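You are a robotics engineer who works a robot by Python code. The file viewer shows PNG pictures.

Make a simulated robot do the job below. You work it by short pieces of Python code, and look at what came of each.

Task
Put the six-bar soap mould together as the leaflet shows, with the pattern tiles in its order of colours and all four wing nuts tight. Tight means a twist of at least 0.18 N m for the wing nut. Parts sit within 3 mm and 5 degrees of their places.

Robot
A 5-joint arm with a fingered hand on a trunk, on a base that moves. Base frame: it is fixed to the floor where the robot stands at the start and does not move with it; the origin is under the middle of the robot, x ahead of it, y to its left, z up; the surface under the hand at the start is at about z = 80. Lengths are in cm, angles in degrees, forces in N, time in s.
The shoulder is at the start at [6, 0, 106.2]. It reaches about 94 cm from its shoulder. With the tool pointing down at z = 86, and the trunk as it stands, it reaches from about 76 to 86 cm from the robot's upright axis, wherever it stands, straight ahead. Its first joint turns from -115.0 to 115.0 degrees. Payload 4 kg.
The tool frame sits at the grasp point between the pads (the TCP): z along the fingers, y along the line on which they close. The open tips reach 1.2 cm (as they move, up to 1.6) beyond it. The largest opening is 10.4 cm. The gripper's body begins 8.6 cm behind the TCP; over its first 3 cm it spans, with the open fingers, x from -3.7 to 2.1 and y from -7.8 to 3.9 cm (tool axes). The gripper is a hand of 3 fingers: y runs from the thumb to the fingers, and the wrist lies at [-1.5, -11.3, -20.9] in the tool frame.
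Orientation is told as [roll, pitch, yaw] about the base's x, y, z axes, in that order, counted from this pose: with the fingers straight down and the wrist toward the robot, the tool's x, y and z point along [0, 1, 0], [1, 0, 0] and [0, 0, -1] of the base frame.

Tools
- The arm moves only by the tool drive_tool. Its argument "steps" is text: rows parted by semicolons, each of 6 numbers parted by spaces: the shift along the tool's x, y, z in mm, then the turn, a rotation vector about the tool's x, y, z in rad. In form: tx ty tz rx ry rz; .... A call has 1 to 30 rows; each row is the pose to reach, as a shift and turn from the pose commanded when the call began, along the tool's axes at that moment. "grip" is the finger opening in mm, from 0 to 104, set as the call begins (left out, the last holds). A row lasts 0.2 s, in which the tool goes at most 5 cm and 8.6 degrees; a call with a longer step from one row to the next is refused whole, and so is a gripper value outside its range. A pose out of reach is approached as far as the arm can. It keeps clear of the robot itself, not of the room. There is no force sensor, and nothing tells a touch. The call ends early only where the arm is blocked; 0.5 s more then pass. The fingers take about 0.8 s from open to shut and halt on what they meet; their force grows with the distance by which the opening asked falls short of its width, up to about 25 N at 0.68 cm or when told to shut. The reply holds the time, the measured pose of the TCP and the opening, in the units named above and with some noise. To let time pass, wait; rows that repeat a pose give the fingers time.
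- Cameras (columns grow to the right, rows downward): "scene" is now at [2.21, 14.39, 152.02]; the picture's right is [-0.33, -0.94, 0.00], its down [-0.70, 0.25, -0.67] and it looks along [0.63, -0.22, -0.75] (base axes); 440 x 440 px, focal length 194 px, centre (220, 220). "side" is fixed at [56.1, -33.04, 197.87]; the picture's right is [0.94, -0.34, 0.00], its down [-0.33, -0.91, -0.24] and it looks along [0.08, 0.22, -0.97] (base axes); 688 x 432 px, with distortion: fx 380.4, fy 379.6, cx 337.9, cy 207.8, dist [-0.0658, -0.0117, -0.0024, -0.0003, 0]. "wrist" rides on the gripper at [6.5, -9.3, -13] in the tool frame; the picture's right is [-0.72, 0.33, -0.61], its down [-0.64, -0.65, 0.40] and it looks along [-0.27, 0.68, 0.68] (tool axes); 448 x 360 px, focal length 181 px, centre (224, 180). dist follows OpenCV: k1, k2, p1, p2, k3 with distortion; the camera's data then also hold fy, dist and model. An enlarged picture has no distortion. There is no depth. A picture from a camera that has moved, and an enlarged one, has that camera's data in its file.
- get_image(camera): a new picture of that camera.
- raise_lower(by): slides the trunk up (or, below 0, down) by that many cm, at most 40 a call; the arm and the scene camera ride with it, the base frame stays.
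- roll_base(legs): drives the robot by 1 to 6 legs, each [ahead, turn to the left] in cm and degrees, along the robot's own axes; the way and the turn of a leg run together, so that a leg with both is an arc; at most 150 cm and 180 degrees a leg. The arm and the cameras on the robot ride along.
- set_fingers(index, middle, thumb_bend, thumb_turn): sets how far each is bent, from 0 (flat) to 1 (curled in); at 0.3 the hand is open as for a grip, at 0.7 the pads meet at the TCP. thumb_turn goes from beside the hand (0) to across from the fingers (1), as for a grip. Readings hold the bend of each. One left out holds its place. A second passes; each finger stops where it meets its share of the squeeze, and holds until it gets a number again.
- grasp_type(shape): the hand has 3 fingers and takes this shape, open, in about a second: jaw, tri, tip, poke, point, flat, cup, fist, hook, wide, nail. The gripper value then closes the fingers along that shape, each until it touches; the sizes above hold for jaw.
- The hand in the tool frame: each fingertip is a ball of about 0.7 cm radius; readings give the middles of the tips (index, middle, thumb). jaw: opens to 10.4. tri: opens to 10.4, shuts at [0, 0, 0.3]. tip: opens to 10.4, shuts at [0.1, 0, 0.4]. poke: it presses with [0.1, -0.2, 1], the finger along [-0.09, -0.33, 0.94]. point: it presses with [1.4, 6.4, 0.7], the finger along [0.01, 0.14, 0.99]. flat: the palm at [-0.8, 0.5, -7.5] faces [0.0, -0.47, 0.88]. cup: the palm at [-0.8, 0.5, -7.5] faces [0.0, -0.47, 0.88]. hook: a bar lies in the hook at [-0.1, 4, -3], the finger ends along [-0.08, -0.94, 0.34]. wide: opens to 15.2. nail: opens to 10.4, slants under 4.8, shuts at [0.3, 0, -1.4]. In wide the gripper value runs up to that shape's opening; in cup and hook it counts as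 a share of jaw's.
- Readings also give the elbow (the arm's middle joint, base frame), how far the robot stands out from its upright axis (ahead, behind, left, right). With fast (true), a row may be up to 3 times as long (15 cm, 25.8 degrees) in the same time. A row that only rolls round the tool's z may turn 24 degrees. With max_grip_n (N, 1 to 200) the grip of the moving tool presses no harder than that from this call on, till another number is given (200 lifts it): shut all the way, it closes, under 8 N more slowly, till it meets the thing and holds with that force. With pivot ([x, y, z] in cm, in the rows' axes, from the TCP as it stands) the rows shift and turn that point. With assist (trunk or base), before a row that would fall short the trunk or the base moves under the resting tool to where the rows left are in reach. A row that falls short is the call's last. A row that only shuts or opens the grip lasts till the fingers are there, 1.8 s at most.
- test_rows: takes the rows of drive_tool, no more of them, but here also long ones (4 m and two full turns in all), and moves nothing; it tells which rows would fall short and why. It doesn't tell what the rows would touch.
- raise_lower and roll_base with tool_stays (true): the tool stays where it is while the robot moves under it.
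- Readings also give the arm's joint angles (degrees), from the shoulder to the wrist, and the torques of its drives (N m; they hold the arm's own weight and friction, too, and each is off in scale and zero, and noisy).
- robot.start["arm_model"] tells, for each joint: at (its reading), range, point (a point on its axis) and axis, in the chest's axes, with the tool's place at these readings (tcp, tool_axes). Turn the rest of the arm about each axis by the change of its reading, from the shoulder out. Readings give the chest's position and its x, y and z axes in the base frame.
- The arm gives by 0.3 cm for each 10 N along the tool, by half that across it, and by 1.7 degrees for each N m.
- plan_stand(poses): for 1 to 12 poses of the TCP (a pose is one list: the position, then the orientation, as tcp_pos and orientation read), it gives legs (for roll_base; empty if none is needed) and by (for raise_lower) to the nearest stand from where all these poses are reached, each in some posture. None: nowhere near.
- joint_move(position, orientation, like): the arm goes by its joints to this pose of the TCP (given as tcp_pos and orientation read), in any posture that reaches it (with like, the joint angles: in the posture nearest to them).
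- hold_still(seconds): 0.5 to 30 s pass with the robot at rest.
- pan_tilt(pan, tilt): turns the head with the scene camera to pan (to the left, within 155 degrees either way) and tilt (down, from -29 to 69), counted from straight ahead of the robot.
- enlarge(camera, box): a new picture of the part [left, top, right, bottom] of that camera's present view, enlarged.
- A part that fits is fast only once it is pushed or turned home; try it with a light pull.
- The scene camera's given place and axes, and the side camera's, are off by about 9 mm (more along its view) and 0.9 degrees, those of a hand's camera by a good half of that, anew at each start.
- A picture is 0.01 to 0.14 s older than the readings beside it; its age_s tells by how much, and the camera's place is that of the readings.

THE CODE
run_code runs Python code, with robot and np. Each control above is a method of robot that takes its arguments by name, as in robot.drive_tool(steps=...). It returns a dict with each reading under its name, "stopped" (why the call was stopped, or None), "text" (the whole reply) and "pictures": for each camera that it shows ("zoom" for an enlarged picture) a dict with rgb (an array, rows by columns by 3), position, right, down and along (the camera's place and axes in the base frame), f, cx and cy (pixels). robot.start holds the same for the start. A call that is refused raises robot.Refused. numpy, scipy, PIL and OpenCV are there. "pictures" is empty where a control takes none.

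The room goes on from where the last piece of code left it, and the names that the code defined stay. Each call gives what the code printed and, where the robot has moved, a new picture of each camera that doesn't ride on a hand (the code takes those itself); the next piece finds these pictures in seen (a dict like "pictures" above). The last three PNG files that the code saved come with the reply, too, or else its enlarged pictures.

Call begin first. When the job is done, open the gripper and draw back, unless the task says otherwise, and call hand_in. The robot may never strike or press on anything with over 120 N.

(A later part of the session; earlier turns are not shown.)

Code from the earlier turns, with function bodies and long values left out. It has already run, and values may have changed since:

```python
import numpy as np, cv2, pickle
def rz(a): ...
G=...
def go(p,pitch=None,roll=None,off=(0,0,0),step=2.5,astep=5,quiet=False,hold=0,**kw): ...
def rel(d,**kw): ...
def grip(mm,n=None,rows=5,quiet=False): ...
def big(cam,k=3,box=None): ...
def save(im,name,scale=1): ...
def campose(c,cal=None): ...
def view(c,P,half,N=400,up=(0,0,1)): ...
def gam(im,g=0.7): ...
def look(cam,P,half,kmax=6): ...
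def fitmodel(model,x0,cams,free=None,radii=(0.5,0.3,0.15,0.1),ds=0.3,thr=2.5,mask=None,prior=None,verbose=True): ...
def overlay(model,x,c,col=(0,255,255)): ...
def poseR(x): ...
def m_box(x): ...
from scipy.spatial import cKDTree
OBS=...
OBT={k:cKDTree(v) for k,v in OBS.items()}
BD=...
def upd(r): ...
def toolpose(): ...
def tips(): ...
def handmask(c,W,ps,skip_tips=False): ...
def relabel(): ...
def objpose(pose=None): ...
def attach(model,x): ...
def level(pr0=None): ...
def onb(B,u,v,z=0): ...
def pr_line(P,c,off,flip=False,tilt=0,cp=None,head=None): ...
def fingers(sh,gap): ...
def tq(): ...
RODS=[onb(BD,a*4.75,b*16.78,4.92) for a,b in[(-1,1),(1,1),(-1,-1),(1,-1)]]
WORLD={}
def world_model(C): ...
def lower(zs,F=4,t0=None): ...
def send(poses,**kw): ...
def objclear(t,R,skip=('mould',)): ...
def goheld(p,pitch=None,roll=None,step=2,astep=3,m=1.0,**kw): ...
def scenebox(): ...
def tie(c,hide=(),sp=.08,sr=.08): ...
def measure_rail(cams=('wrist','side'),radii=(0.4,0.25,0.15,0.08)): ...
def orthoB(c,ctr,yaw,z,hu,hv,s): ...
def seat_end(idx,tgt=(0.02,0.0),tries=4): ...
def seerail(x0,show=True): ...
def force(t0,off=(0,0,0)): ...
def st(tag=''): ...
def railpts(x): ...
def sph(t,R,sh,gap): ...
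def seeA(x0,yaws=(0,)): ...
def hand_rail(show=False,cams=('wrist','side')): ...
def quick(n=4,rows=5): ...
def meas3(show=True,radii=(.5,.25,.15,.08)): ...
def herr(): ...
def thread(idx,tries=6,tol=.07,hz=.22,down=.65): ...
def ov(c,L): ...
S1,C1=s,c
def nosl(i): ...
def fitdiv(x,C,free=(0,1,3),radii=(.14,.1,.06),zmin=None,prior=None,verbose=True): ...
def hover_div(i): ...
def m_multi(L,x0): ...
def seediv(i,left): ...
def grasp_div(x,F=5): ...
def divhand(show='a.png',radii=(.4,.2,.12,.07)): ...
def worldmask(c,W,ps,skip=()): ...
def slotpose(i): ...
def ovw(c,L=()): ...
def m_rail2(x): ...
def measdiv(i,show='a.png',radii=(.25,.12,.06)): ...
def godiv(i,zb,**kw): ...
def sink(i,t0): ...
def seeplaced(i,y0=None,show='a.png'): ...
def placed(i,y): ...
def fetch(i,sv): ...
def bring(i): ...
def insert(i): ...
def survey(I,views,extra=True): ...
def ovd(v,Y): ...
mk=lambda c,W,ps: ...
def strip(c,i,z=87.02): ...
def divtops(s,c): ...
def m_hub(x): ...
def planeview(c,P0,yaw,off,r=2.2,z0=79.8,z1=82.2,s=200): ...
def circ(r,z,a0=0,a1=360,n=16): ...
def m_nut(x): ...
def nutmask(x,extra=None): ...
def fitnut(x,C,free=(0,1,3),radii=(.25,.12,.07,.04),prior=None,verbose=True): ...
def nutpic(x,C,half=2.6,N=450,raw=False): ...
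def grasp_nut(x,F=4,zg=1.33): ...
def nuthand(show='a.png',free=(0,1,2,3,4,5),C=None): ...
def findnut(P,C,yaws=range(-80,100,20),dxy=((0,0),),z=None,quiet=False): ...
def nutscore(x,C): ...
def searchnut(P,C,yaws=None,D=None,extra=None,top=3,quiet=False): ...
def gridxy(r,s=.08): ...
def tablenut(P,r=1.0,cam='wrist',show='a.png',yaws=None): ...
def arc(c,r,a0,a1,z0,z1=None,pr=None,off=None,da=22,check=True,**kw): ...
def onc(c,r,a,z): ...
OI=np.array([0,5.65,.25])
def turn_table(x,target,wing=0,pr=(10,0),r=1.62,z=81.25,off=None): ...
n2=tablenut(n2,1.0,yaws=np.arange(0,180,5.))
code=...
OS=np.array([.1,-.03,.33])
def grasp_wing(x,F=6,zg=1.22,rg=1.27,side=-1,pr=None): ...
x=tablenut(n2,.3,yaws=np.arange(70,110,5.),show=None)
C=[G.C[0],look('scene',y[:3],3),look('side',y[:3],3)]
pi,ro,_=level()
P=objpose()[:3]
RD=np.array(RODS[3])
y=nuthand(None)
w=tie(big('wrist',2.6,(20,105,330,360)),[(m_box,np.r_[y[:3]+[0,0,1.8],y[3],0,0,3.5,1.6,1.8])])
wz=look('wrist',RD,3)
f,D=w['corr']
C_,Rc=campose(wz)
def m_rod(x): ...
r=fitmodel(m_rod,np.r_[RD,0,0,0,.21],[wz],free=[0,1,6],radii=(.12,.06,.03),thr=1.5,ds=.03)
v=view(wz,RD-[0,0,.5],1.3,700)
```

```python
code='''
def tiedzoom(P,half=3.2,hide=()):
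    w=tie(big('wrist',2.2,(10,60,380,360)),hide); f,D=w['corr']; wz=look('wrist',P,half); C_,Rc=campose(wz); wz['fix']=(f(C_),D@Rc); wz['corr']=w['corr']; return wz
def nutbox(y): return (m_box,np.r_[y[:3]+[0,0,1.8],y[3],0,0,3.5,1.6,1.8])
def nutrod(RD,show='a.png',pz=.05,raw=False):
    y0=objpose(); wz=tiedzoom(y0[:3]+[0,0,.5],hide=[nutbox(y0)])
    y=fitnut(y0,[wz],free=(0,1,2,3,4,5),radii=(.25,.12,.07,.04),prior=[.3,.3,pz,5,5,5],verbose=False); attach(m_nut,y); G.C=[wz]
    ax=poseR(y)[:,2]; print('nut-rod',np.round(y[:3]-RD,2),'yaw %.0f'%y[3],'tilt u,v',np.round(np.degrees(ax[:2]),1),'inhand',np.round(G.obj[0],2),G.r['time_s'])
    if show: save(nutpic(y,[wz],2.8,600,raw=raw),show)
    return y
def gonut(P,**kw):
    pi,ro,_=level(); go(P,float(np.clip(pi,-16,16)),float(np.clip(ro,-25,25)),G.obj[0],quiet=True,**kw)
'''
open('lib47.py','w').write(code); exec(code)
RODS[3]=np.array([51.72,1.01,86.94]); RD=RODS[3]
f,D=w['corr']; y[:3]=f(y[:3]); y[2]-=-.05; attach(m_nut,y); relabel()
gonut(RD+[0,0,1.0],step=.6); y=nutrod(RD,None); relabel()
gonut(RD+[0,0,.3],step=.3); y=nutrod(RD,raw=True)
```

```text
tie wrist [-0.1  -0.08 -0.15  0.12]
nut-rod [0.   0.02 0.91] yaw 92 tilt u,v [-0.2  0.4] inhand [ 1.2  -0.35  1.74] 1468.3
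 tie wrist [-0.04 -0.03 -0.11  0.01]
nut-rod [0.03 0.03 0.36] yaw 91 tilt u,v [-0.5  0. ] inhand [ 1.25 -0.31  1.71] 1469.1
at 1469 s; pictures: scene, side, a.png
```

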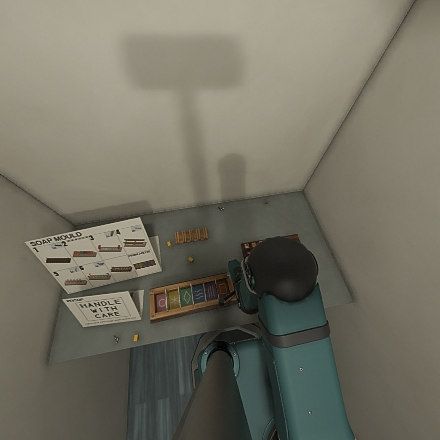

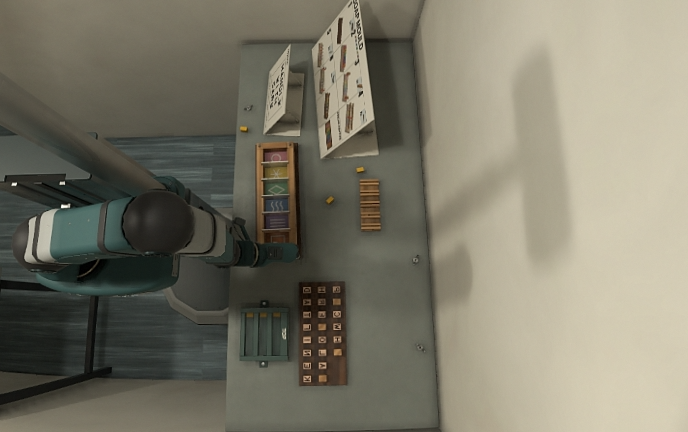

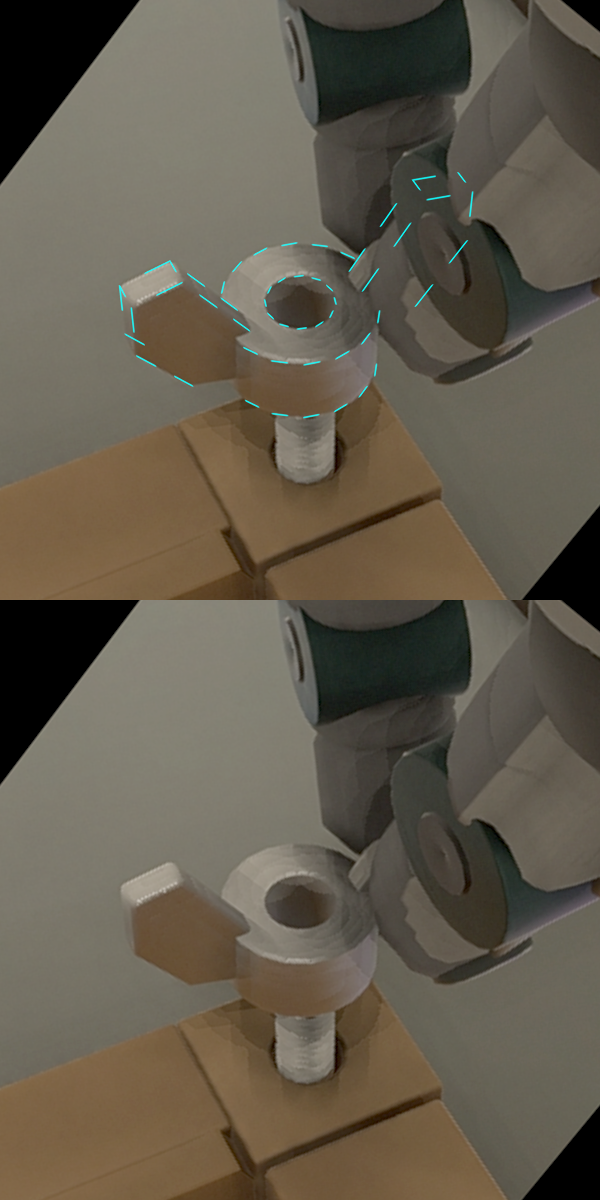

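```python
relabel(); gonut(RD+[0,0,.15],step=.2); y=nutrod(RD,None); t0=tq(); z0=G.obj[0][2]
for k in range(6):
    rel([0,0,-.1],quiet=True); y=nutrod(RD,raw=True,pz=.1); f=force(t0,G.obj[0]); print(np.round(f,1))
    if np.hypot(*poseR(y)[:2,2])>np.radians(5) or f[2]>4 or z0-G.obj[0][2]>.15: break
```

```text
tie wrist [-0.1  -0.   -0.14  0.13]
nut-rod [-0.04 -0.01  0.11] yaw 91 tilt u,v [-0.1 -0.2] inhand [ 1.29 -0.34  1.73] 1469.8
 tie wrist [-0.03 -0.07 -0.05 -0.  ]
nut-rod [-0.05 -0.02  0.01] yaw 91 tilt u,v [ 0.1 -0.2] inhand [ 1.21 -0.3   1.64] 1470.3
[ 0.6 -0.1 -0.9]
 tie wrist [ 0.06 -0.07 -0.01 -0.14]
nut-rod [-0.06 -0.05  0.01] yaw 91 tilt u,v [0.1 0.4] inhand [ 1.18 -0.22  1.64] 1470.6
[ 1.6  0.2 -2.5]
 tie wrist [-0.03 -0.03 -0.09  0.03]
nut-rod [-0.02 -0.03 -0.16] yaw 91 tilt u,v [ 0.2 -0.9] inhand [ 1.26 -0.29  1.67] 1471.2
[ 0.3 -0.  -0.5]
 tie wrist [ 0.06 -0.03 -0.02  0.  ]
nut-rod [-0.04 -0.03 -0.28] yaw 92 tilt u,v [ 0.3 -0.8] inhand [ 1.28 -0.23  1.61] 1471.8
[ 0.5 -0.1 -1.1]
 tie wrist [ 0.04 -0.05 -0.04  0.  ]
nut-rod [-0.09 -0.02 -0.36] yaw 91 tilt u,v [-0.3 -2.9] inhand [ 1.3  -0.21  1.58] 1472.3
[ 1.6  0.8 -2. ]
at 1472 s; pictures: scene, side, a.png
```

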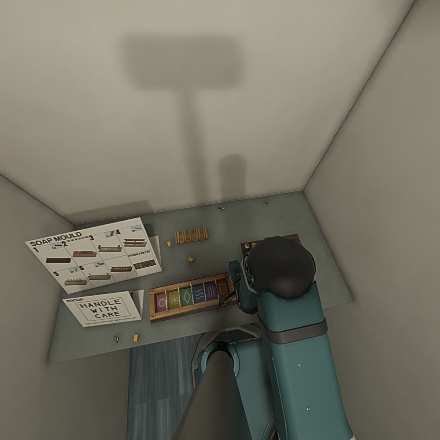

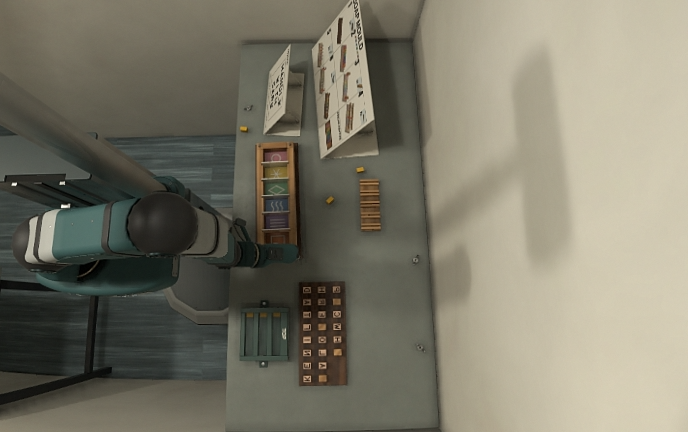

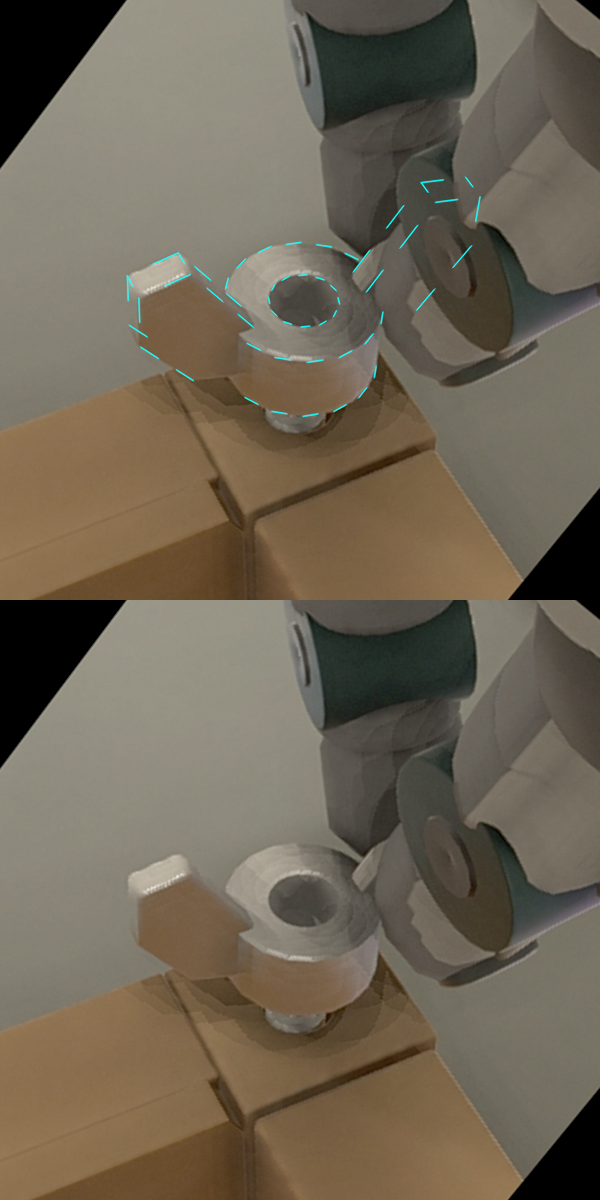

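```python
grip(16,6,rows=6)
code='''
def onrod(RD,z0,yaws=None,zr=.3,show='a.png',cams=('wrist',),tilt=False,quiet=False,raw=False):
    """the nut on its rod: height and yaw"""
    P=np.array([RD[0],RD[1],z0]); C=[tiedzoom(P+[0,0,.6],hide=[(m_box,np.r_[P+[0,0,1.8],0,0,0,3.4,3.4,1.8])]) if c=='wrist' else look(c,P,4) for c in cams]
    D=[(a,b,c) for c in np.arange(-zr,zr+.01,.06) for a in(-.06,0,.06) for b in(-.06,0,.06)]
    x=searchnut(P,C,yaws,D,quiet=quiet); x0=x.copy(); x[:2]=RD[:2]
    y=fitnut(x,C,free=(0,1,2,3,4,5) if tilt else (0,1,2,3),radii=(.15,.08,.04),prior=[.04,.04,.3,10,5,5],verbose=False); G.C=C
    print('nut: foot over wall %.2f yaw %.1f'%(y[2]-85.62,y[3]),'off',np.round(y[:2]-RD[:2],2),'tilt',np.round(np.degrees(poseR(y)[:2,2]),1) if tilt else '',G.r['time_s'])
    if show: save(nutpic(y,C,2.8,500,raw=raw),show)
    return y
'''
open('lib48.py','w').write(code); exec(code)
y=onrod(RD,86.6,np.arange(60,120,5.),tilt=True,raw=True)
```

```text
grip 1.7 [0.63, 0.93, 0.64, 1.0] [[0.13, 1.53, 0.38], [-0.89, -0.4, -4.68], [-0.06, -1.61, 0.24]]
 tie wrist [ 0.03 -0.04 -0.06  0.  ]
search: score 1.46, best other yaw 0.82
nut: foot over wall 0.57 yaw 93.1 off [-0.14  0.01] tilt [4.9 1.3] 1474.3
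at 1474 s; pictures: scene, side, a.png
```

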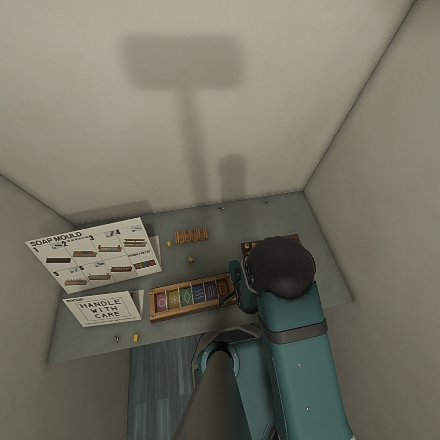

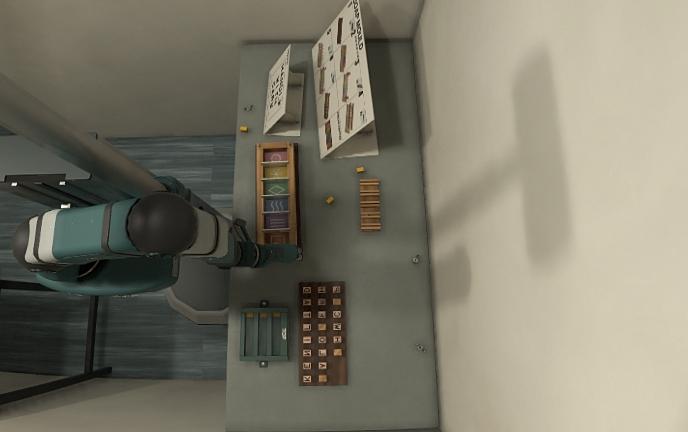

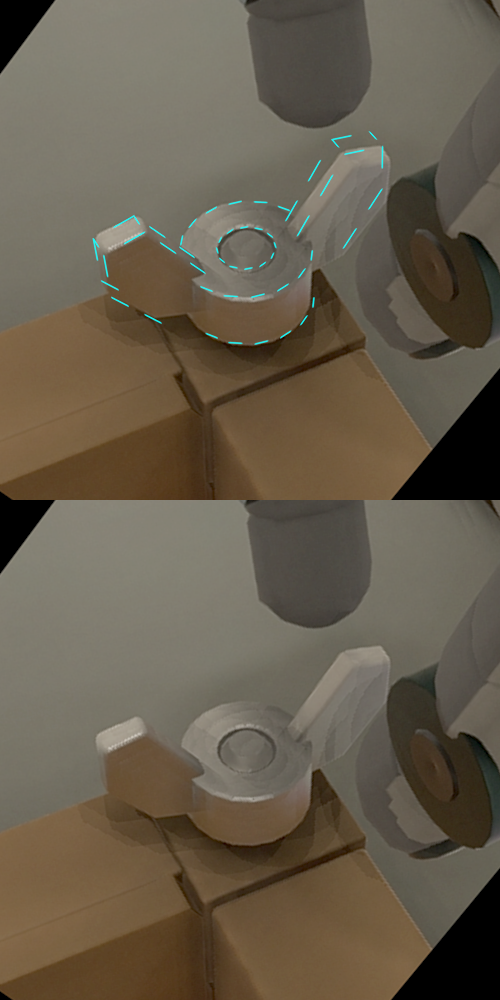

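```python
rel([0,0,3.5],step=.7,quiet=True); grip(100,20)
y=onrod(RD,86.17,np.arange(60,120,5.),cams=('wrist',),tilt=True,show=None); Y1=y.copy()
code='''
def armxy(P,c):
    """where the true point P lies in the arm's own numbers, from a tied picture"""
    f,D=c['corr']; p=np.array(P,float)
    for k in range(3): p=p+(np.array(P)-f(p))
    return p
def spin_in(y,pr=(15,0),r=1.55,hz=1.25,back=25,near=None):
    c=armxy(y[:3],G.C[0]); d=np.degrees(np.arcsin(.86/r)); a=y[3]+d+back
    if near is not None: a=near+(a-near+90)%180-90
    go(onc(c,r,a,c[2]+4),*pr,OI,quiet=True); relabel(); go(onc(c,r,a,c[2]+hz),*pr,OI,quiet=True,step=.6)
    G.sp=dict(c=c,r=r,a=a,z=c[2]+hz,d=d); print('start at %.0f'%a,np.round(tips()[0]-c,2))
def spin(deg,dz=0,da=15):
    s=G.sp; arc(s['c'],s['r'],s['a'],s['a']-deg,s['z'],s['z']-dz,off=OI,da=da); s['a']-=deg; s['z']-=dz
'''
open('lib49.py','w').write(code); exec(code)
y[:2]=RD[:2]; spin_in(y); t0=tq()
spin(25+90,da=10); print(np.round(force(t0,OI),1),G.r['fingertips'][0]); y=onrod(RD,y[2],show='b.png'); print('expected',G.sp['a']-G.sp['d'])
spin(270,da=12); print(np.round(force(t0,OI),1),G.r['fingertips'][0]); y=onrod(RD,y[2],raw=True); print('expected',G.sp['a']-G.sp['d'])
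```

```text
grip 9.44 [0.33, 0.93, 0.34, 0.98] [[-0.01, 5.31, 0.46], [-0.89, -0.4, -4.68], [0.03, -5.82, 0.19]]
 tie wrist [ 0.03  0.01 -0.02 -0.  ]
search: score 4.05, best other yaw 1.82
nut: foot over wall 0.51 yaw 89.1 off [-0.08  0.  ] tilt [0.3 0.4] 1481.7
start at 148 [-1.68  0.76  1.11]
[ 2.8  2.1 -2.2] [0.23, 6.14, 0.12]
 tie wrist [ 0.02 -0.04 -0.09  0.12]
search: score 3.67, best other yaw 2.33
nut: foot over wall 0.44 yaw 27.6 off [-0.01  0.04] tilt  1487.6
expected -0.8944770984080037
[-1.8  0.   0.2] [0.52, 5.14, 0.38]
 tie wrist [-0.16 -0.02  0.03  0.65]
search: score 1.71, best other yaw 1.25
nut: foot over wall 0.43 yaw -17.3 off [-0.08  0.  ] tilt  1492.7
expected -270.894477098408
at 1493 s; pictures: scene, side, b.png, a.png
```

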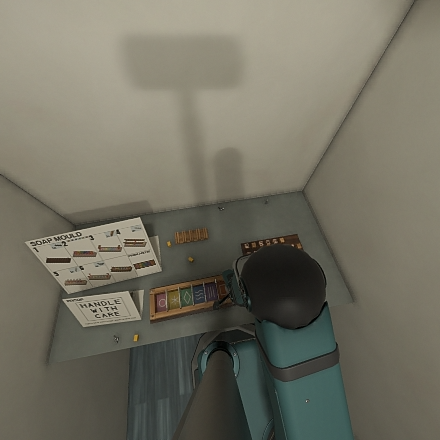

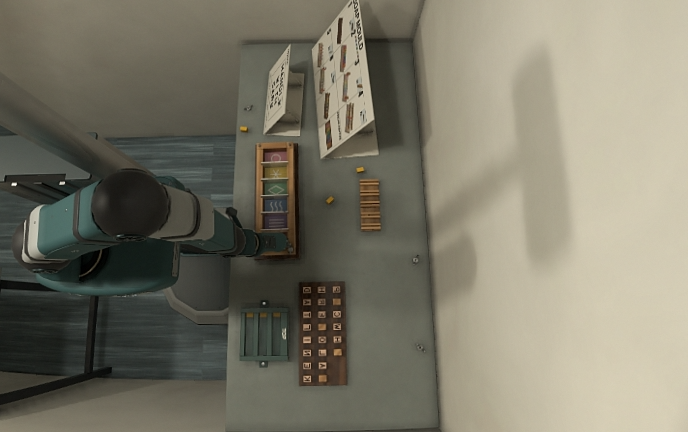

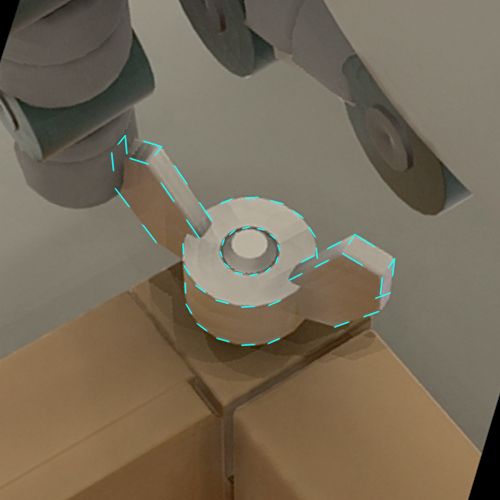

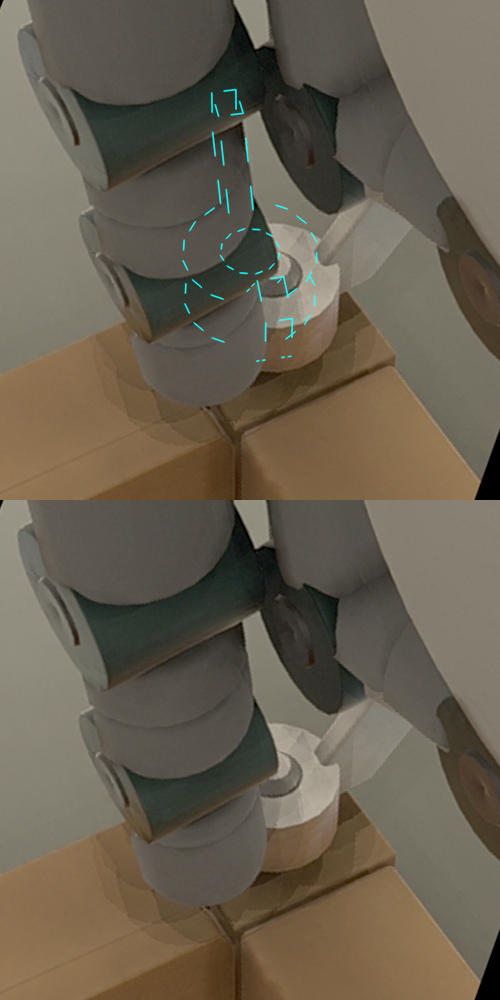

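```python
spin(-15); rel([0,0,4],step=.7,quiet=True)
go([58,-12,98],0,0,quiet=True)
code='''
def mouldpose(C,verbose=True):
    E,B=world_model(campose(C[0])[0]); x0=np.r_[BD[:3],BD[3],0,0]
    E=[e for e in E if min(e[0][2],e[1][2])>3.4]
    x=fitmodel(lambda x:(E,B,poseR(x),x[:3]),x0,C,free=[0,1,3],radii=(.5,.3,.15,.08),thr=1.5,mask=handmask,verbose=False,ds=.25)
    if verbose: print('mould moved by',np.round((x-x0)[[0,1,3]],2))
    return x
'''
open('lib50.py','w').write(code); exec(code)
s=big('side',6,(235,135,310,275)); mx=mouldpose([s]); mouldpose([S1])
a=view(s,onb(BD,0,0,3),22,(1400,600),up=(1,0,0))['rgb']; b=view(S1,onb(BD,0,0,3),22,(1400,600),up=(1,0,0))['rgb']
save(gam(np.vstack([a,np.dstack([a[...,0],b[...,0],b[...,0]])])),'a.png')
save(gam(view(s,RD,3,500,up=(1,0,0))['rgb']),'b.png')
```

```text
mould moved by [-0.25 -0.02 -0.87]
mould moved by [-0.03  0.03 -0.04]
at 1497 s; pictures: scene, side, a.png, b.png
```

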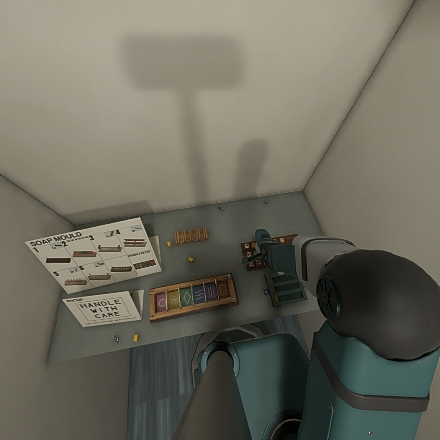

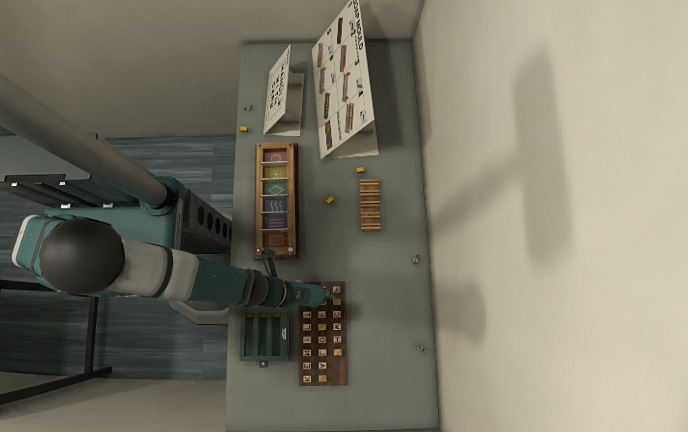

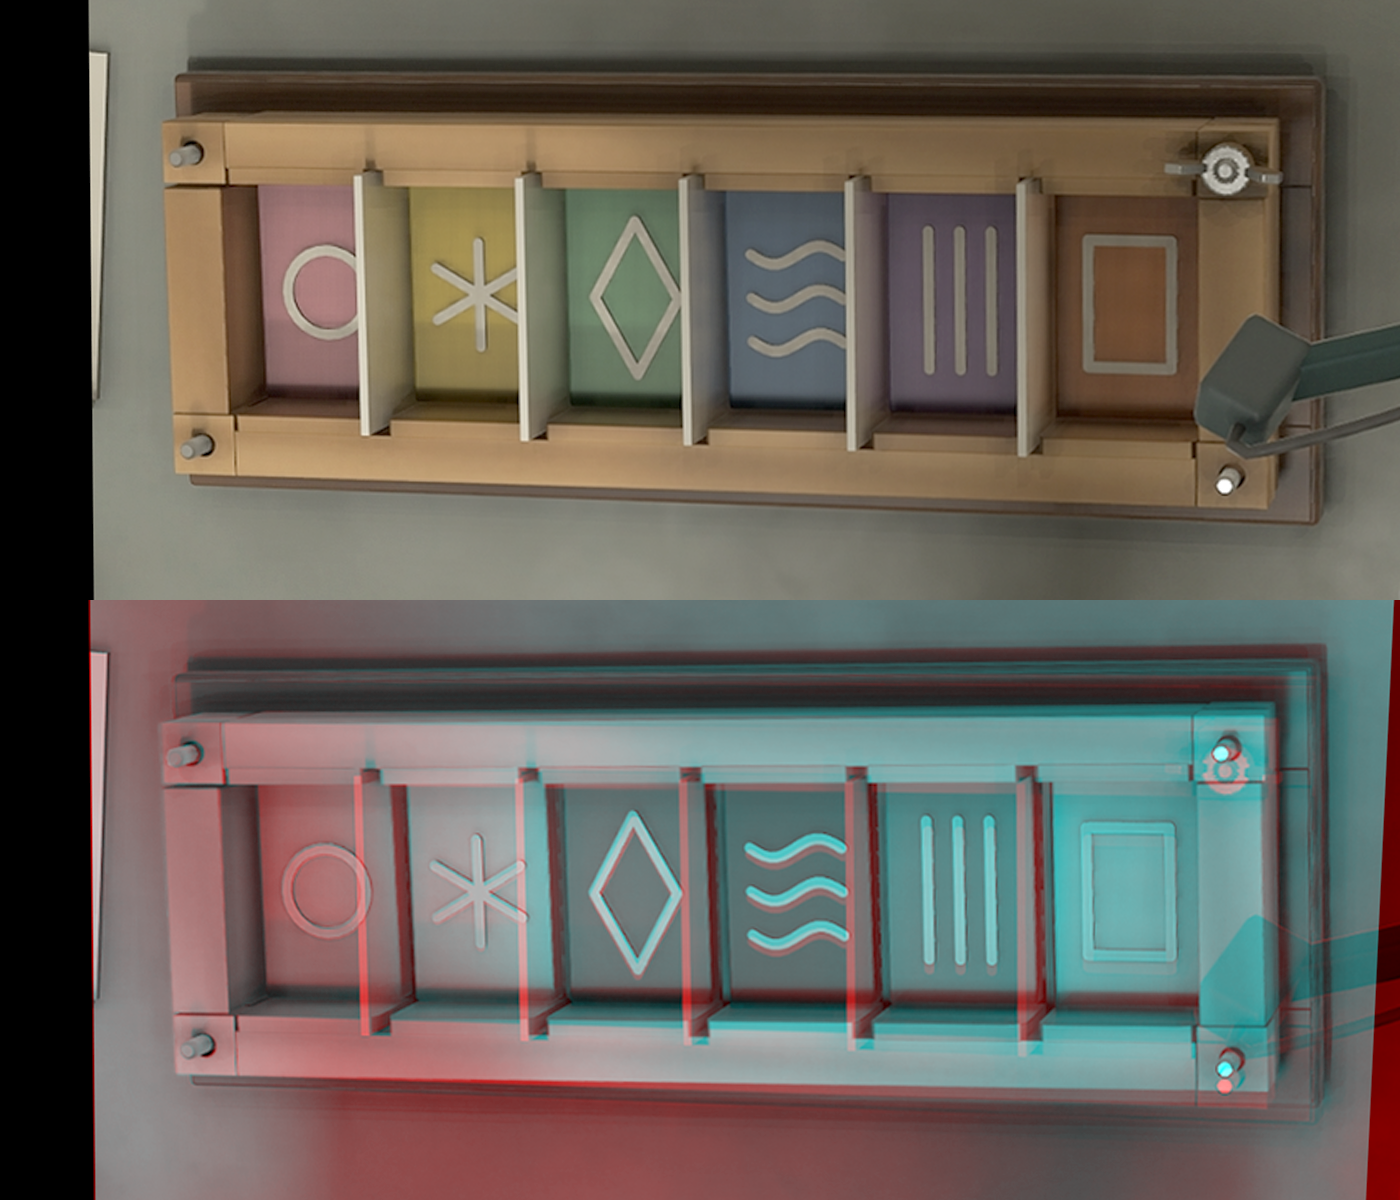

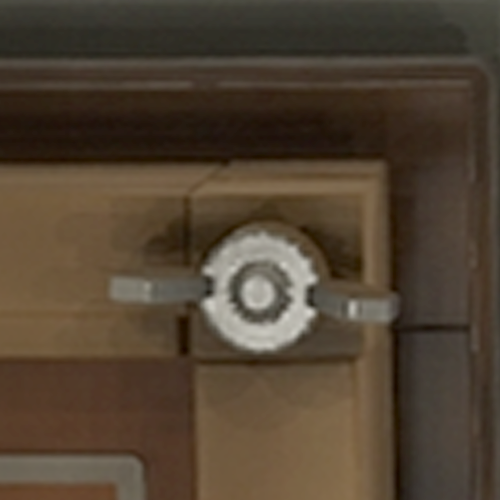

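```python
code='''
def movemould(x):
    """x: new pose of the board"""
    global BD
    da=x[3]-BD[3]; c0=BD[:3].copy(); c1=np.array([x[0],x[1],BD[2]]); f=lambda p:c1+(np.asarray(p)-c0)@rz(da).T
    for k,(m,y) in WORLD.items(): y[:3]=f(y[:3]); y[3]+=da
    for i in range(4): RODS[i][:]=f(RODS[i])
    for k in('mould','divs'): OBS[k]=f(OBS[k]); OBT[k]=cKDTree(OBS[k])
    for k,y in NUT.items(): y[:3]=f(y[:3]); y[3]+=da
    BD[:3]=c1; BD[3]=x[3]
def track(verbose=True):
    s=big('side',6,(235,135,310,275)); x=mouldpose([s],False); x[[0,1,3]]-=MB; 
    if verbose: print('mould step',np.round((x-BD[:6])[[0,1,3]],2),'total',np.round(x[[0,1,3]]-BD0[[0,1,3]],2))
    movemould(x); return s
'''
open('lib51.py','w').write(code); exec(code)
RODS=[np.array(r,float) for r in RODS]; NUT={}; BD0=BD.copy(); MB=mouldpose([S1],False)[[0,1,3]]-BD[[0,1,3]]
assert len({id(v[1]) for v in WORLD.values()})==len(WORLD)
s=track(); RD=RODS[3]; print(RD)
go(RD+[1,-1,3.5],0,0,quiet=True)
y=onrod(RD,86.05,tilt=True,raw=True); NUT[3]=y
```

```text
mould step [-0.22 -0.05 -0.84] total [-0.22 -0.05 -0.84]
[51.26  0.88 86.94]
 tie wrist [ 0.04 -0.1  -0.08  0.14]
search: score 3.93, best other yaw 1.92
nut: foot over wall 0.41 yaw 86.1 off [-0.01 -0.  ] tilt [0.2 0.1] 1500.0
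at 1500 s; pictures: scene, side, a.png
```

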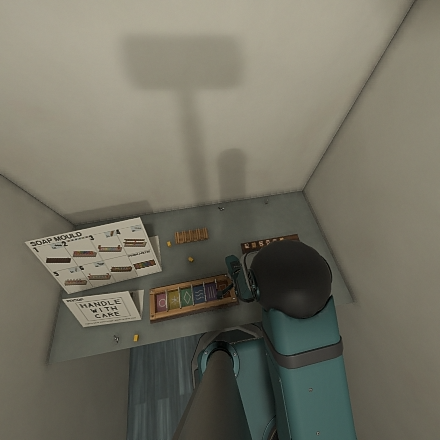

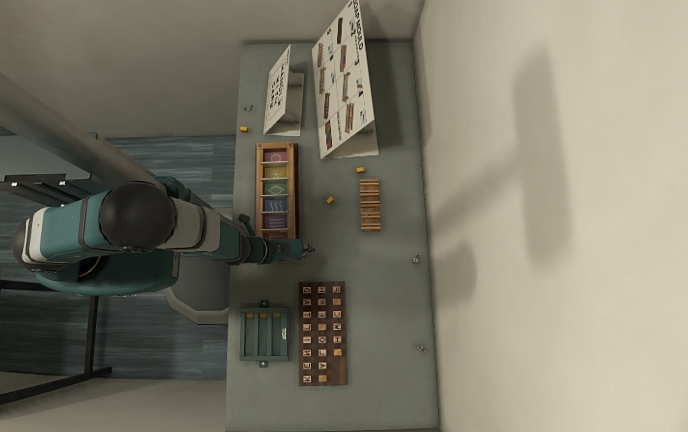

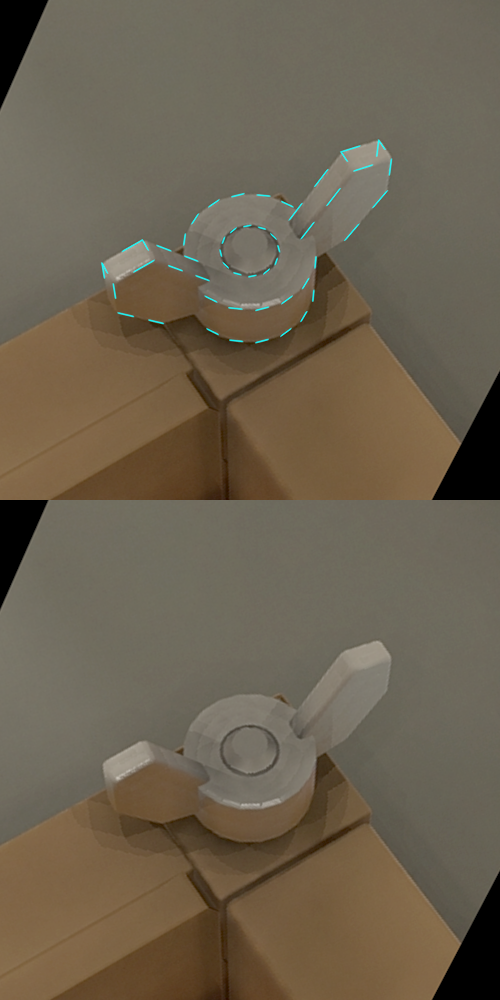

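```python
rel([0,0,1.5],quiet=True); upd(robot.grasp_type(shape='poke')); send([G.cmd]*4); print(G.r['fingertips'],G.r['bend'],G.r['finger_gap'])
OK_=np.array(G.r['fingertips'][0]); 
y=onrod(RD,86.03,np.arange(70,100,4.),zr=.06,show=None); c=armxy(np.r_[RD[:2],y[2]],G.C[0]); a=y[3]
P0=c+rz(a)@np.array([1.35,1.3,1.25]); go(P0+[0,0,2.5],0,0,OK_,quiet=True); relabel(); go(P0,0,0,OK_,quiet=True,step=.5); t0=tq()
print(G.r['fingertips'][0]); ims=[]
def yawnow(c,a,cam=None,dr=.12):
    w=look('wrist',c+[0,0,.7],3); x=searchnut(c,[w],np.arange(a-36,a+37,3.),[(i,j,0) for i in np.arange(-dr,dr+.01,.06) for j in np.arange(-dr,dr+.01,.06)],quiet=True)
    x=fitnut(x,[w],free=(0,1,3),radii=(.1,.05),verbose=False); return x,w
for k in range(1,9):
    d=1.3-.15*k; go(c+rz(a)@np.array([1.35,d,1.25]),0,0,OK_,quiet=True)
    x,w=yawnow(c,a-15); T=(tips()[0]-c)@rz(a)
    print('cmd %.2f'%d,'tip',np.round(T,2),'in tool',G.r['fingertips'][0],'yaw %.1f'%(x[3]-a),'shift',np.round(x[:2]-c[:2],2),'F',np.round(force(t0,OK_),1))
    if k in(2,5,8): ims.append(nutpic(x,[w],3,500))
save(np.hstack(ims),'a.png')
```

```text
[[0.27, 0.01, 0.22], [-0.92, -0.41, -4.69], [0.61, -0.29, -4.15]] [0.71, 0.93, 1.0, 1.0] 0.01
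 tie wrist [ 0.14 -0.09  0.17 -0.01]
search: score 3.93, best other yaw 0.00
nut: foot over wall 0.61 yaw 86.1 off [-0.12 -0.02] tilt  1503.8
[0.27, 0.01, 0.22]
cmd 1.15 tip [1.4  1.1  1.25] in tool [0.27, 0.01, 0.22] yaw 25.9 shift [-0.14 -0.12] F [-0.6  0.5  1.7]
cmd 1.00 tip [1.43 0.96 1.24] in tool [0.27, 0.01, 0.22] yaw -23.0 shift [0.03 0.1 ] F [-0.2  0.3  1.1]
cmd 0.85 tip [1.35 0.91 1.11] in tool [0.2, -0.07, 0.33] yaw -29.9 shift [0.09 0.01] F [-1.6 -0.1  2.4]
cmd 0.70 tip [1.36 0.74 1.14] in tool [0.2, -0.07, 0.33] yaw -54.8 shift [-0.12 -0.06] F [-3.   0.8  2.8]
cmd 0.55 tip [1.31 0.5  1.23] in tool [0.19, -0.05, 0.29] yaw -39.0 shift [-0.13 -0.12] F [-1.9  0.5  1.6]
cmd 0.40 tip [1.33 0.45 1.21] in tool [0.19, -0.05, 0.29] yaw -41.2 shift [-0.04 -0.1 ] F [-4.1  0.4  2.9]
cmd 0.25 tip [1.33 0.41 1.15] in tool [0.19, -0.05, 0.29] yaw -40.4 shift [-0.05 -0.08] F [-4.5  0.   2.8]
cmd 0.10 tip [1.4  0.02 1.25] in tool [0.22, 0.09, 0.3] yaw -21.6 shift [-0.12  0.08] F [-3.5  0.1  2.4]
at 1512 s; pictures: scene, side, a.png
```

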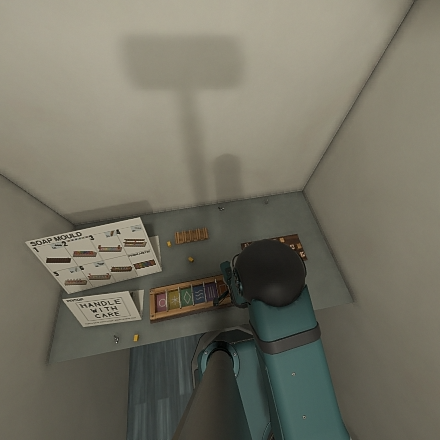

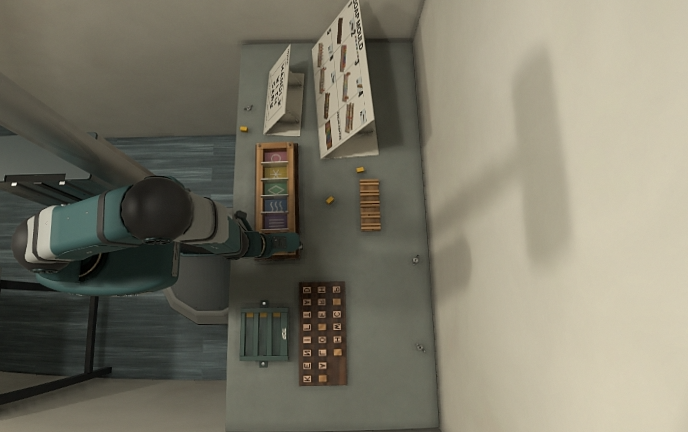

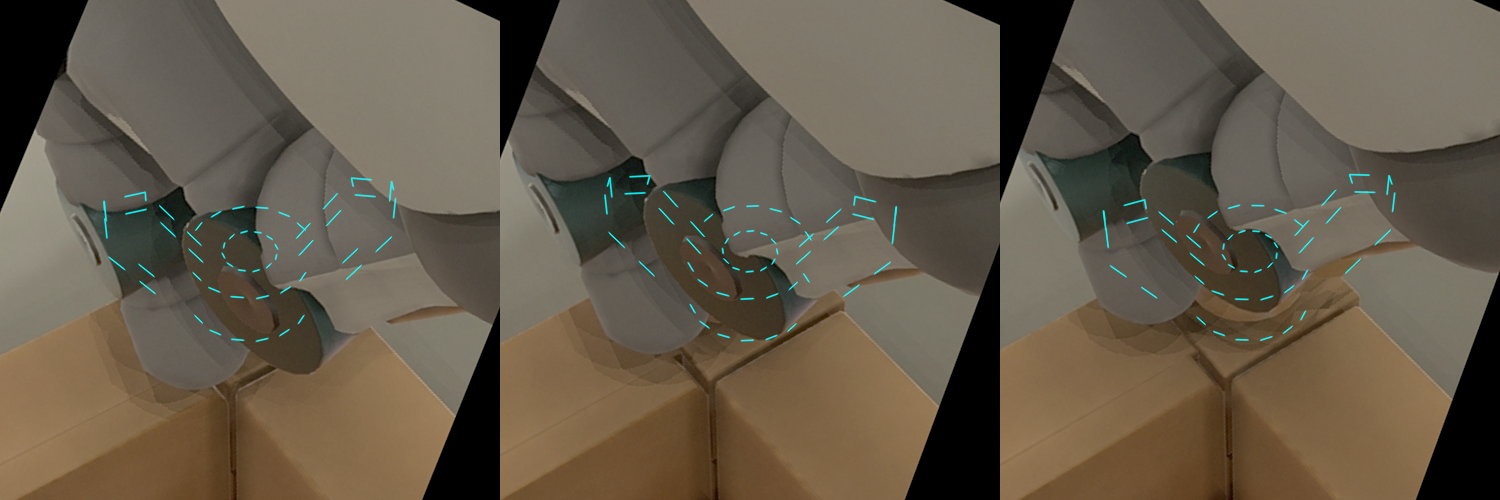

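```python
go(c+rz(a)@np.array([1.45,.5,1.25]),0,0,OK_,quiet=True); rel([0,0,4],step=.8,quiet=True)
for k in range(2): upd(robot.set_fingers(index=0.62,middle=1.0,thumb_bend=0.25,thumb_turn=1.0))
print(G.r['fingertips'],G.r['bend'],G.r['shape'])
s=track(); RD=RODS[3]
y=onrod(RD,86.03,zr=.06,raw=True)
```

```text
[[0.58, 2.39, 0.84], [-1.04, -0.7, -5.75], [0.25, -4.93, 0.28]] [0.51, 1.0, 0.35, 0.97] fingers
mould step [ 0.   -0.    0.02] total [-0.21 -0.06 -0.81]
 tie wrist [-0.02 -0.07 -0.12  0.2 ]
search: score 4.00, best other yaw 2.14
nut: foot over wall 0.36 yaw 46.6 off [0.01 0.  ] tilt  1516.7
at 1517 s; pictures: scene, side, a.png
```

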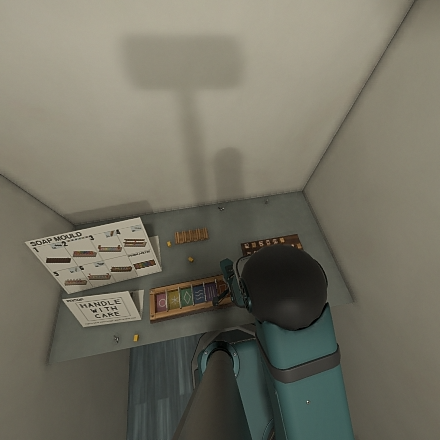

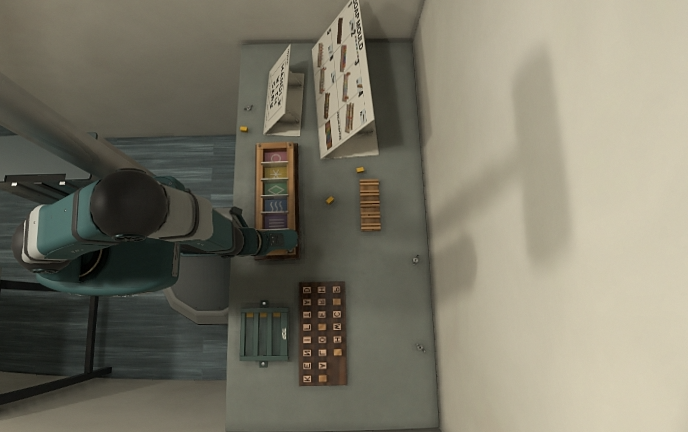

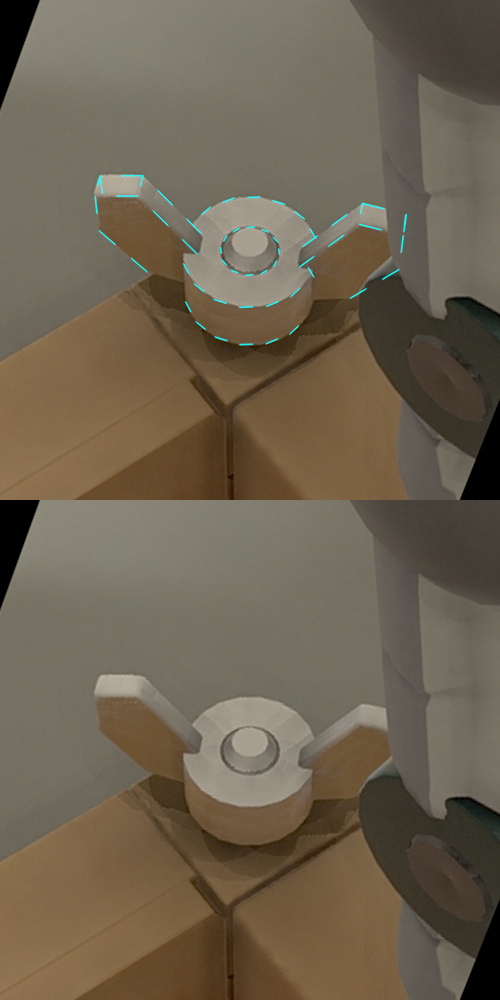

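```python
for k in range(2): upd(robot.set_fingers(index=0.55,middle=1.0,thumb_bend=0.05,thumb_turn=1.0)); print(G.r['fingertips'],G.r['bend'])
send([G.cmd]*5); print(G.r['fingertips'],G.r['bend'])
t,R=toolpose(); T=t+R@np.array(G.r['fingertips'][0]); w=look('wrist',T,4); v=view(w,T,3,600); im=gam(v['rgb'],.6).copy()
cv2.circle(im,(300,300),70,(0,255,255),1); save(np.hstack([im,cv2.resize(gam(big('wrist',1.5)['rgb']),(747,600))]),'a.png')
```

```text
[[0.65, 3.59, 0.8], [-1.04, -0.7, -5.75], [0.21, -7.38, -0.46]] [0.43, 1.0, 0.15, 0.95]
[[0.69, 4.53, 0.69], [-1.04, -0.7, -5.75], [0.16, -7.69, -0.74]] [0.38, 1.0, 0.07, 0.96]
[[0.78, 3.23, 0.58], [-1.04, -0.7, -5.75], [0.26, -7.7, -0.56]] [0.49, 1.0, 0.07, 0.96]
at 1521 s; pictures: scene, side, a.png
```

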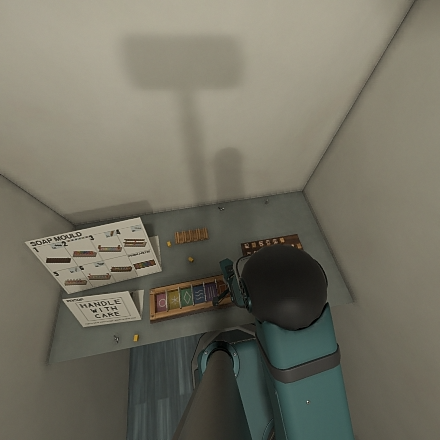

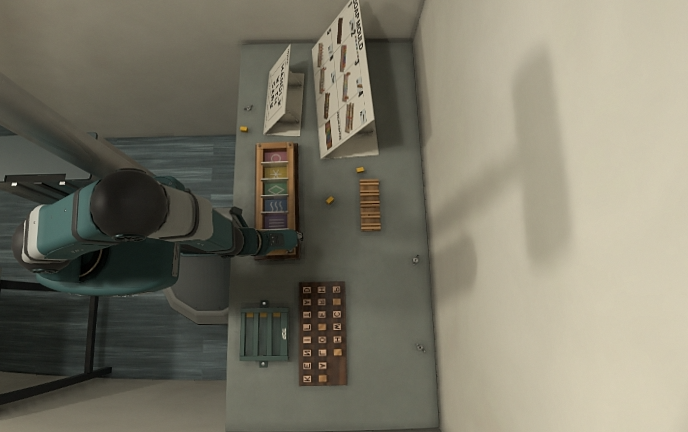

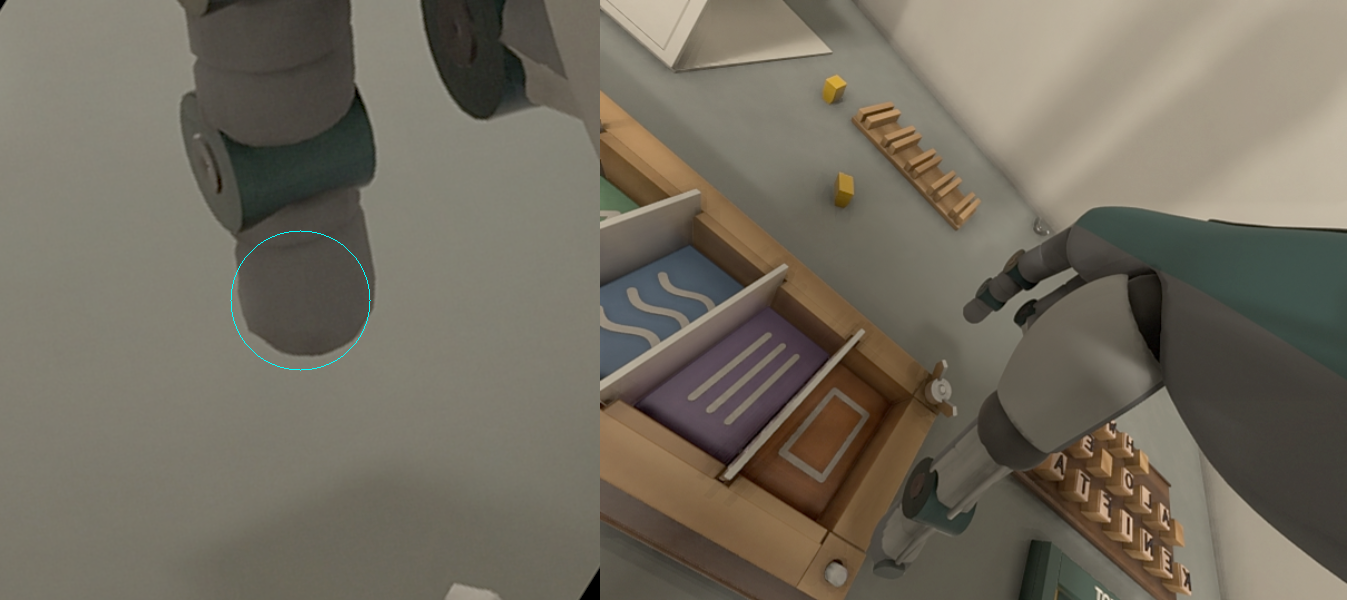

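```python
for k in range(5):
    send([G.cmd]*5); print(G.r['time_s'],G.r['fingertips'],G.r['bend'])
```

```text
1521.9 [[0.54, 2.66, 0.44], [-1.04, -0.7, -5.75], [0.26, -7.7, -0.56]] [0.54, 1.0, 0.01, 0.96]
1523.0 [[0.54, 2.66, 0.44], [-1.04, -0.7, -5.75], [0.26, -7.7, -0.56]] [0.54, 1.0, 0.01, 0.96]
1524.1 [[0.54, 2.66, 0.44], [-1.04, -0.7, -5.75], [0.26, -7.7, -0.56]] [0.54, 1.0, 0.01, 0.96]
1525.2 [[0.54, 2.66, 0.44], [-1.04, -0.7, -5.75], [0.26, -7.7, -0.56]] [0.54, 1.0, 0.01, 0.96]
1526.3 [[0.54, 2.66, 0.44], [-1.04, -0.7, -5.75], [0.26, -7.7, -0.56]] [0.54, 1.0, 0.01, 0.96]
at 1526 s; pictures: scene, side
```

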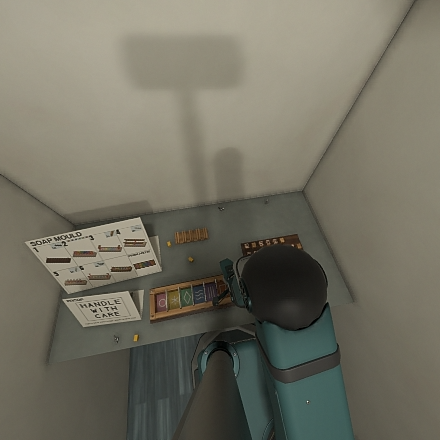

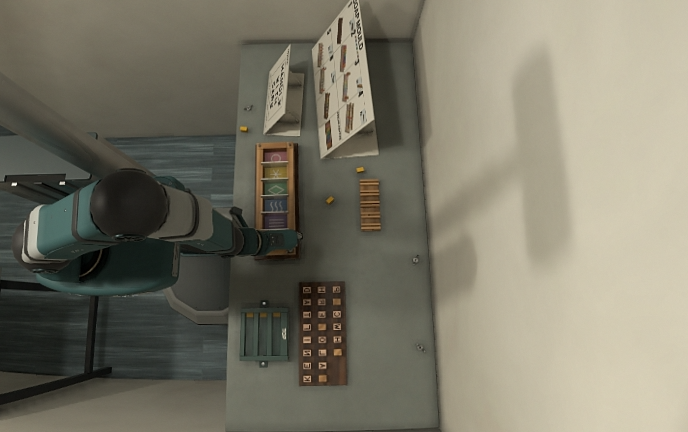

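```python
code='''
if '_fingers0' not in globals(): _fingers0=fingers
def fingers(sh,gap):
    if sh!='fingers': return _fingers0(sh,gap)
    a,b,c=[np.array(p) for p in G.r['fingertips']]
    L=[(tuple(a),.75),((a[0],a[1]*.85+1.05,-1.5),.9),((a[0],a[1]*.45+2.85,-3.6),.95),((.6,a[1]*.22+2.9,-6),1.0),(tuple(c),.85),((c[0],c[1]*.85-1.0,c[2]-2.3),.9),((0,c[1]*.5-2.3,-5.8),1.2)]
    if b[2]<-3: L+=[((-1,3.2,-3.4),.95),((-1,.4,-3.4),.9),((-1,-.4,-4.8),.8)]
    else: L+=[(tuple(b),.75),((b[0],b[1]*.85+1.3,-1.5),.9),((b[0],b[1]*.45+3.4,-3.6),.95)]
    return L
def spin_in(y,pr=(5,0),r=1.72,hz=1.35,back=25,near=None):
    c=armxy(y[:3],G.C[0]); d=np.degrees(np.arcsin(.88/r)); a=y[3]+d+back
    if near is not None: a=near+(a-near+90)%180-90
    G.OF=np.array(G.r['fingertips'][0]); OF=G.OF
    go(onc(c,r,a,c[2]+3.2),*pr,OF,quiet=True); relabel(); go(onc(c,r,a,c[2]+hz),*pr,OF,quiet=True,step=.6)
    G.sp=dict(c=c,r=r,a=a,z=c[2]+hz,d=d); G.t0=tq(); print('start at %.0f'%a,np.round(tips()[0]-c,2))
def spin(deg,dz=None,da=15,say=True):
    s=G.sp; dz=deg/3600 if dz is None else dz; arc(s['c'],s['r'],s['a'],s['a']-deg,s['z'],s['z']-dz,off=G.OF,da=da); s['a']-=deg; s['z']-=dz
    e=(tips()[0]-onc(s['c'],s['r'],s['a'],s['z']))@rz(s['a']); F=force(G.t0,G.OF)@rz(s['a'])
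    if say: print('at %.0f'%s['a'],'deflection rad,tan,z',np.round(e,2),'F',np.round(F,1),end='  ')
    return e,F
'''
open('lib52.py','w').write(code); exec(code)
G.minclear=-.15
y[:2]=RD[:2]; spin_in(y); spin(25); print()
ims=[]
for k in range(8):
    spin(45,da=9); ae=G.sp['a']-G.sp['d']; x,w=yawnow(G.sp['c'],ae+10); print('lag %.0f'%(x[3]-ae),'shift',np.round(x[:2]-G.sp['c'][:2],2)); ims.append(nutpic(x,[w],3,380))
track(); save(np.vstack([np.hstack(ims[:4]),np.hstack(ims[4:])]),'a.png')
```

```text
start at 102 [-0.43  1.72  1.35]
at 77 deflection rad,tan,z [0.14 0.13 0.02] F [-0.7  1.8  2.7]  
at 32 deflection rad,tan,z [0.44 0.09 0.23] F [-1.4  1.7  3.5]  lag 15 shift [-0.07  0.03]
at -13 deflection rad,tan,z [ 0.27 -0.01  0.03] F [1.4 0.9 0.8]  lag 34 shift [-0.12  0.07]
at -58 deflection rad,tan,z [-0.12 -0.05  0.2 ] F [-0.9 -2.1  3.2]  lag 45 shift [0.03 0.01]
at -103 deflection rad,tan,z [-0.11 -0.09  0.17] F [ 0.8 -0.7  1.6]  lag 25 shift [-0.17  0.06]
at -148 deflection rad,tan,z [ 0.05 -0.21  0.09] F [0.7 0.5 1.9]  lag -22 shift [-0.2   0.05]
at -193 deflection rad,tan,z [0.1  0.09 0.14] F [-2.3  3.7 -0.2]  lag -19 shift [-0.31 -0.11]
at -238 deflection rad,tan,z [0.41 0.03 0.13] F [-0.6  0.7  0.9]  lag 37 shift [ 0.12 -0.13]
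at -283 deflection rad,tan,z [0.15 0.09 0.14] F [-0.5  0.8  1.3]  lag 21 shift [-0.03 -0.13]
mould step [-0.16 -0.03 -0.58] total [-0.38 -0.09 -1.39]
at 1541 s; pictures: scene, side, a.png
```

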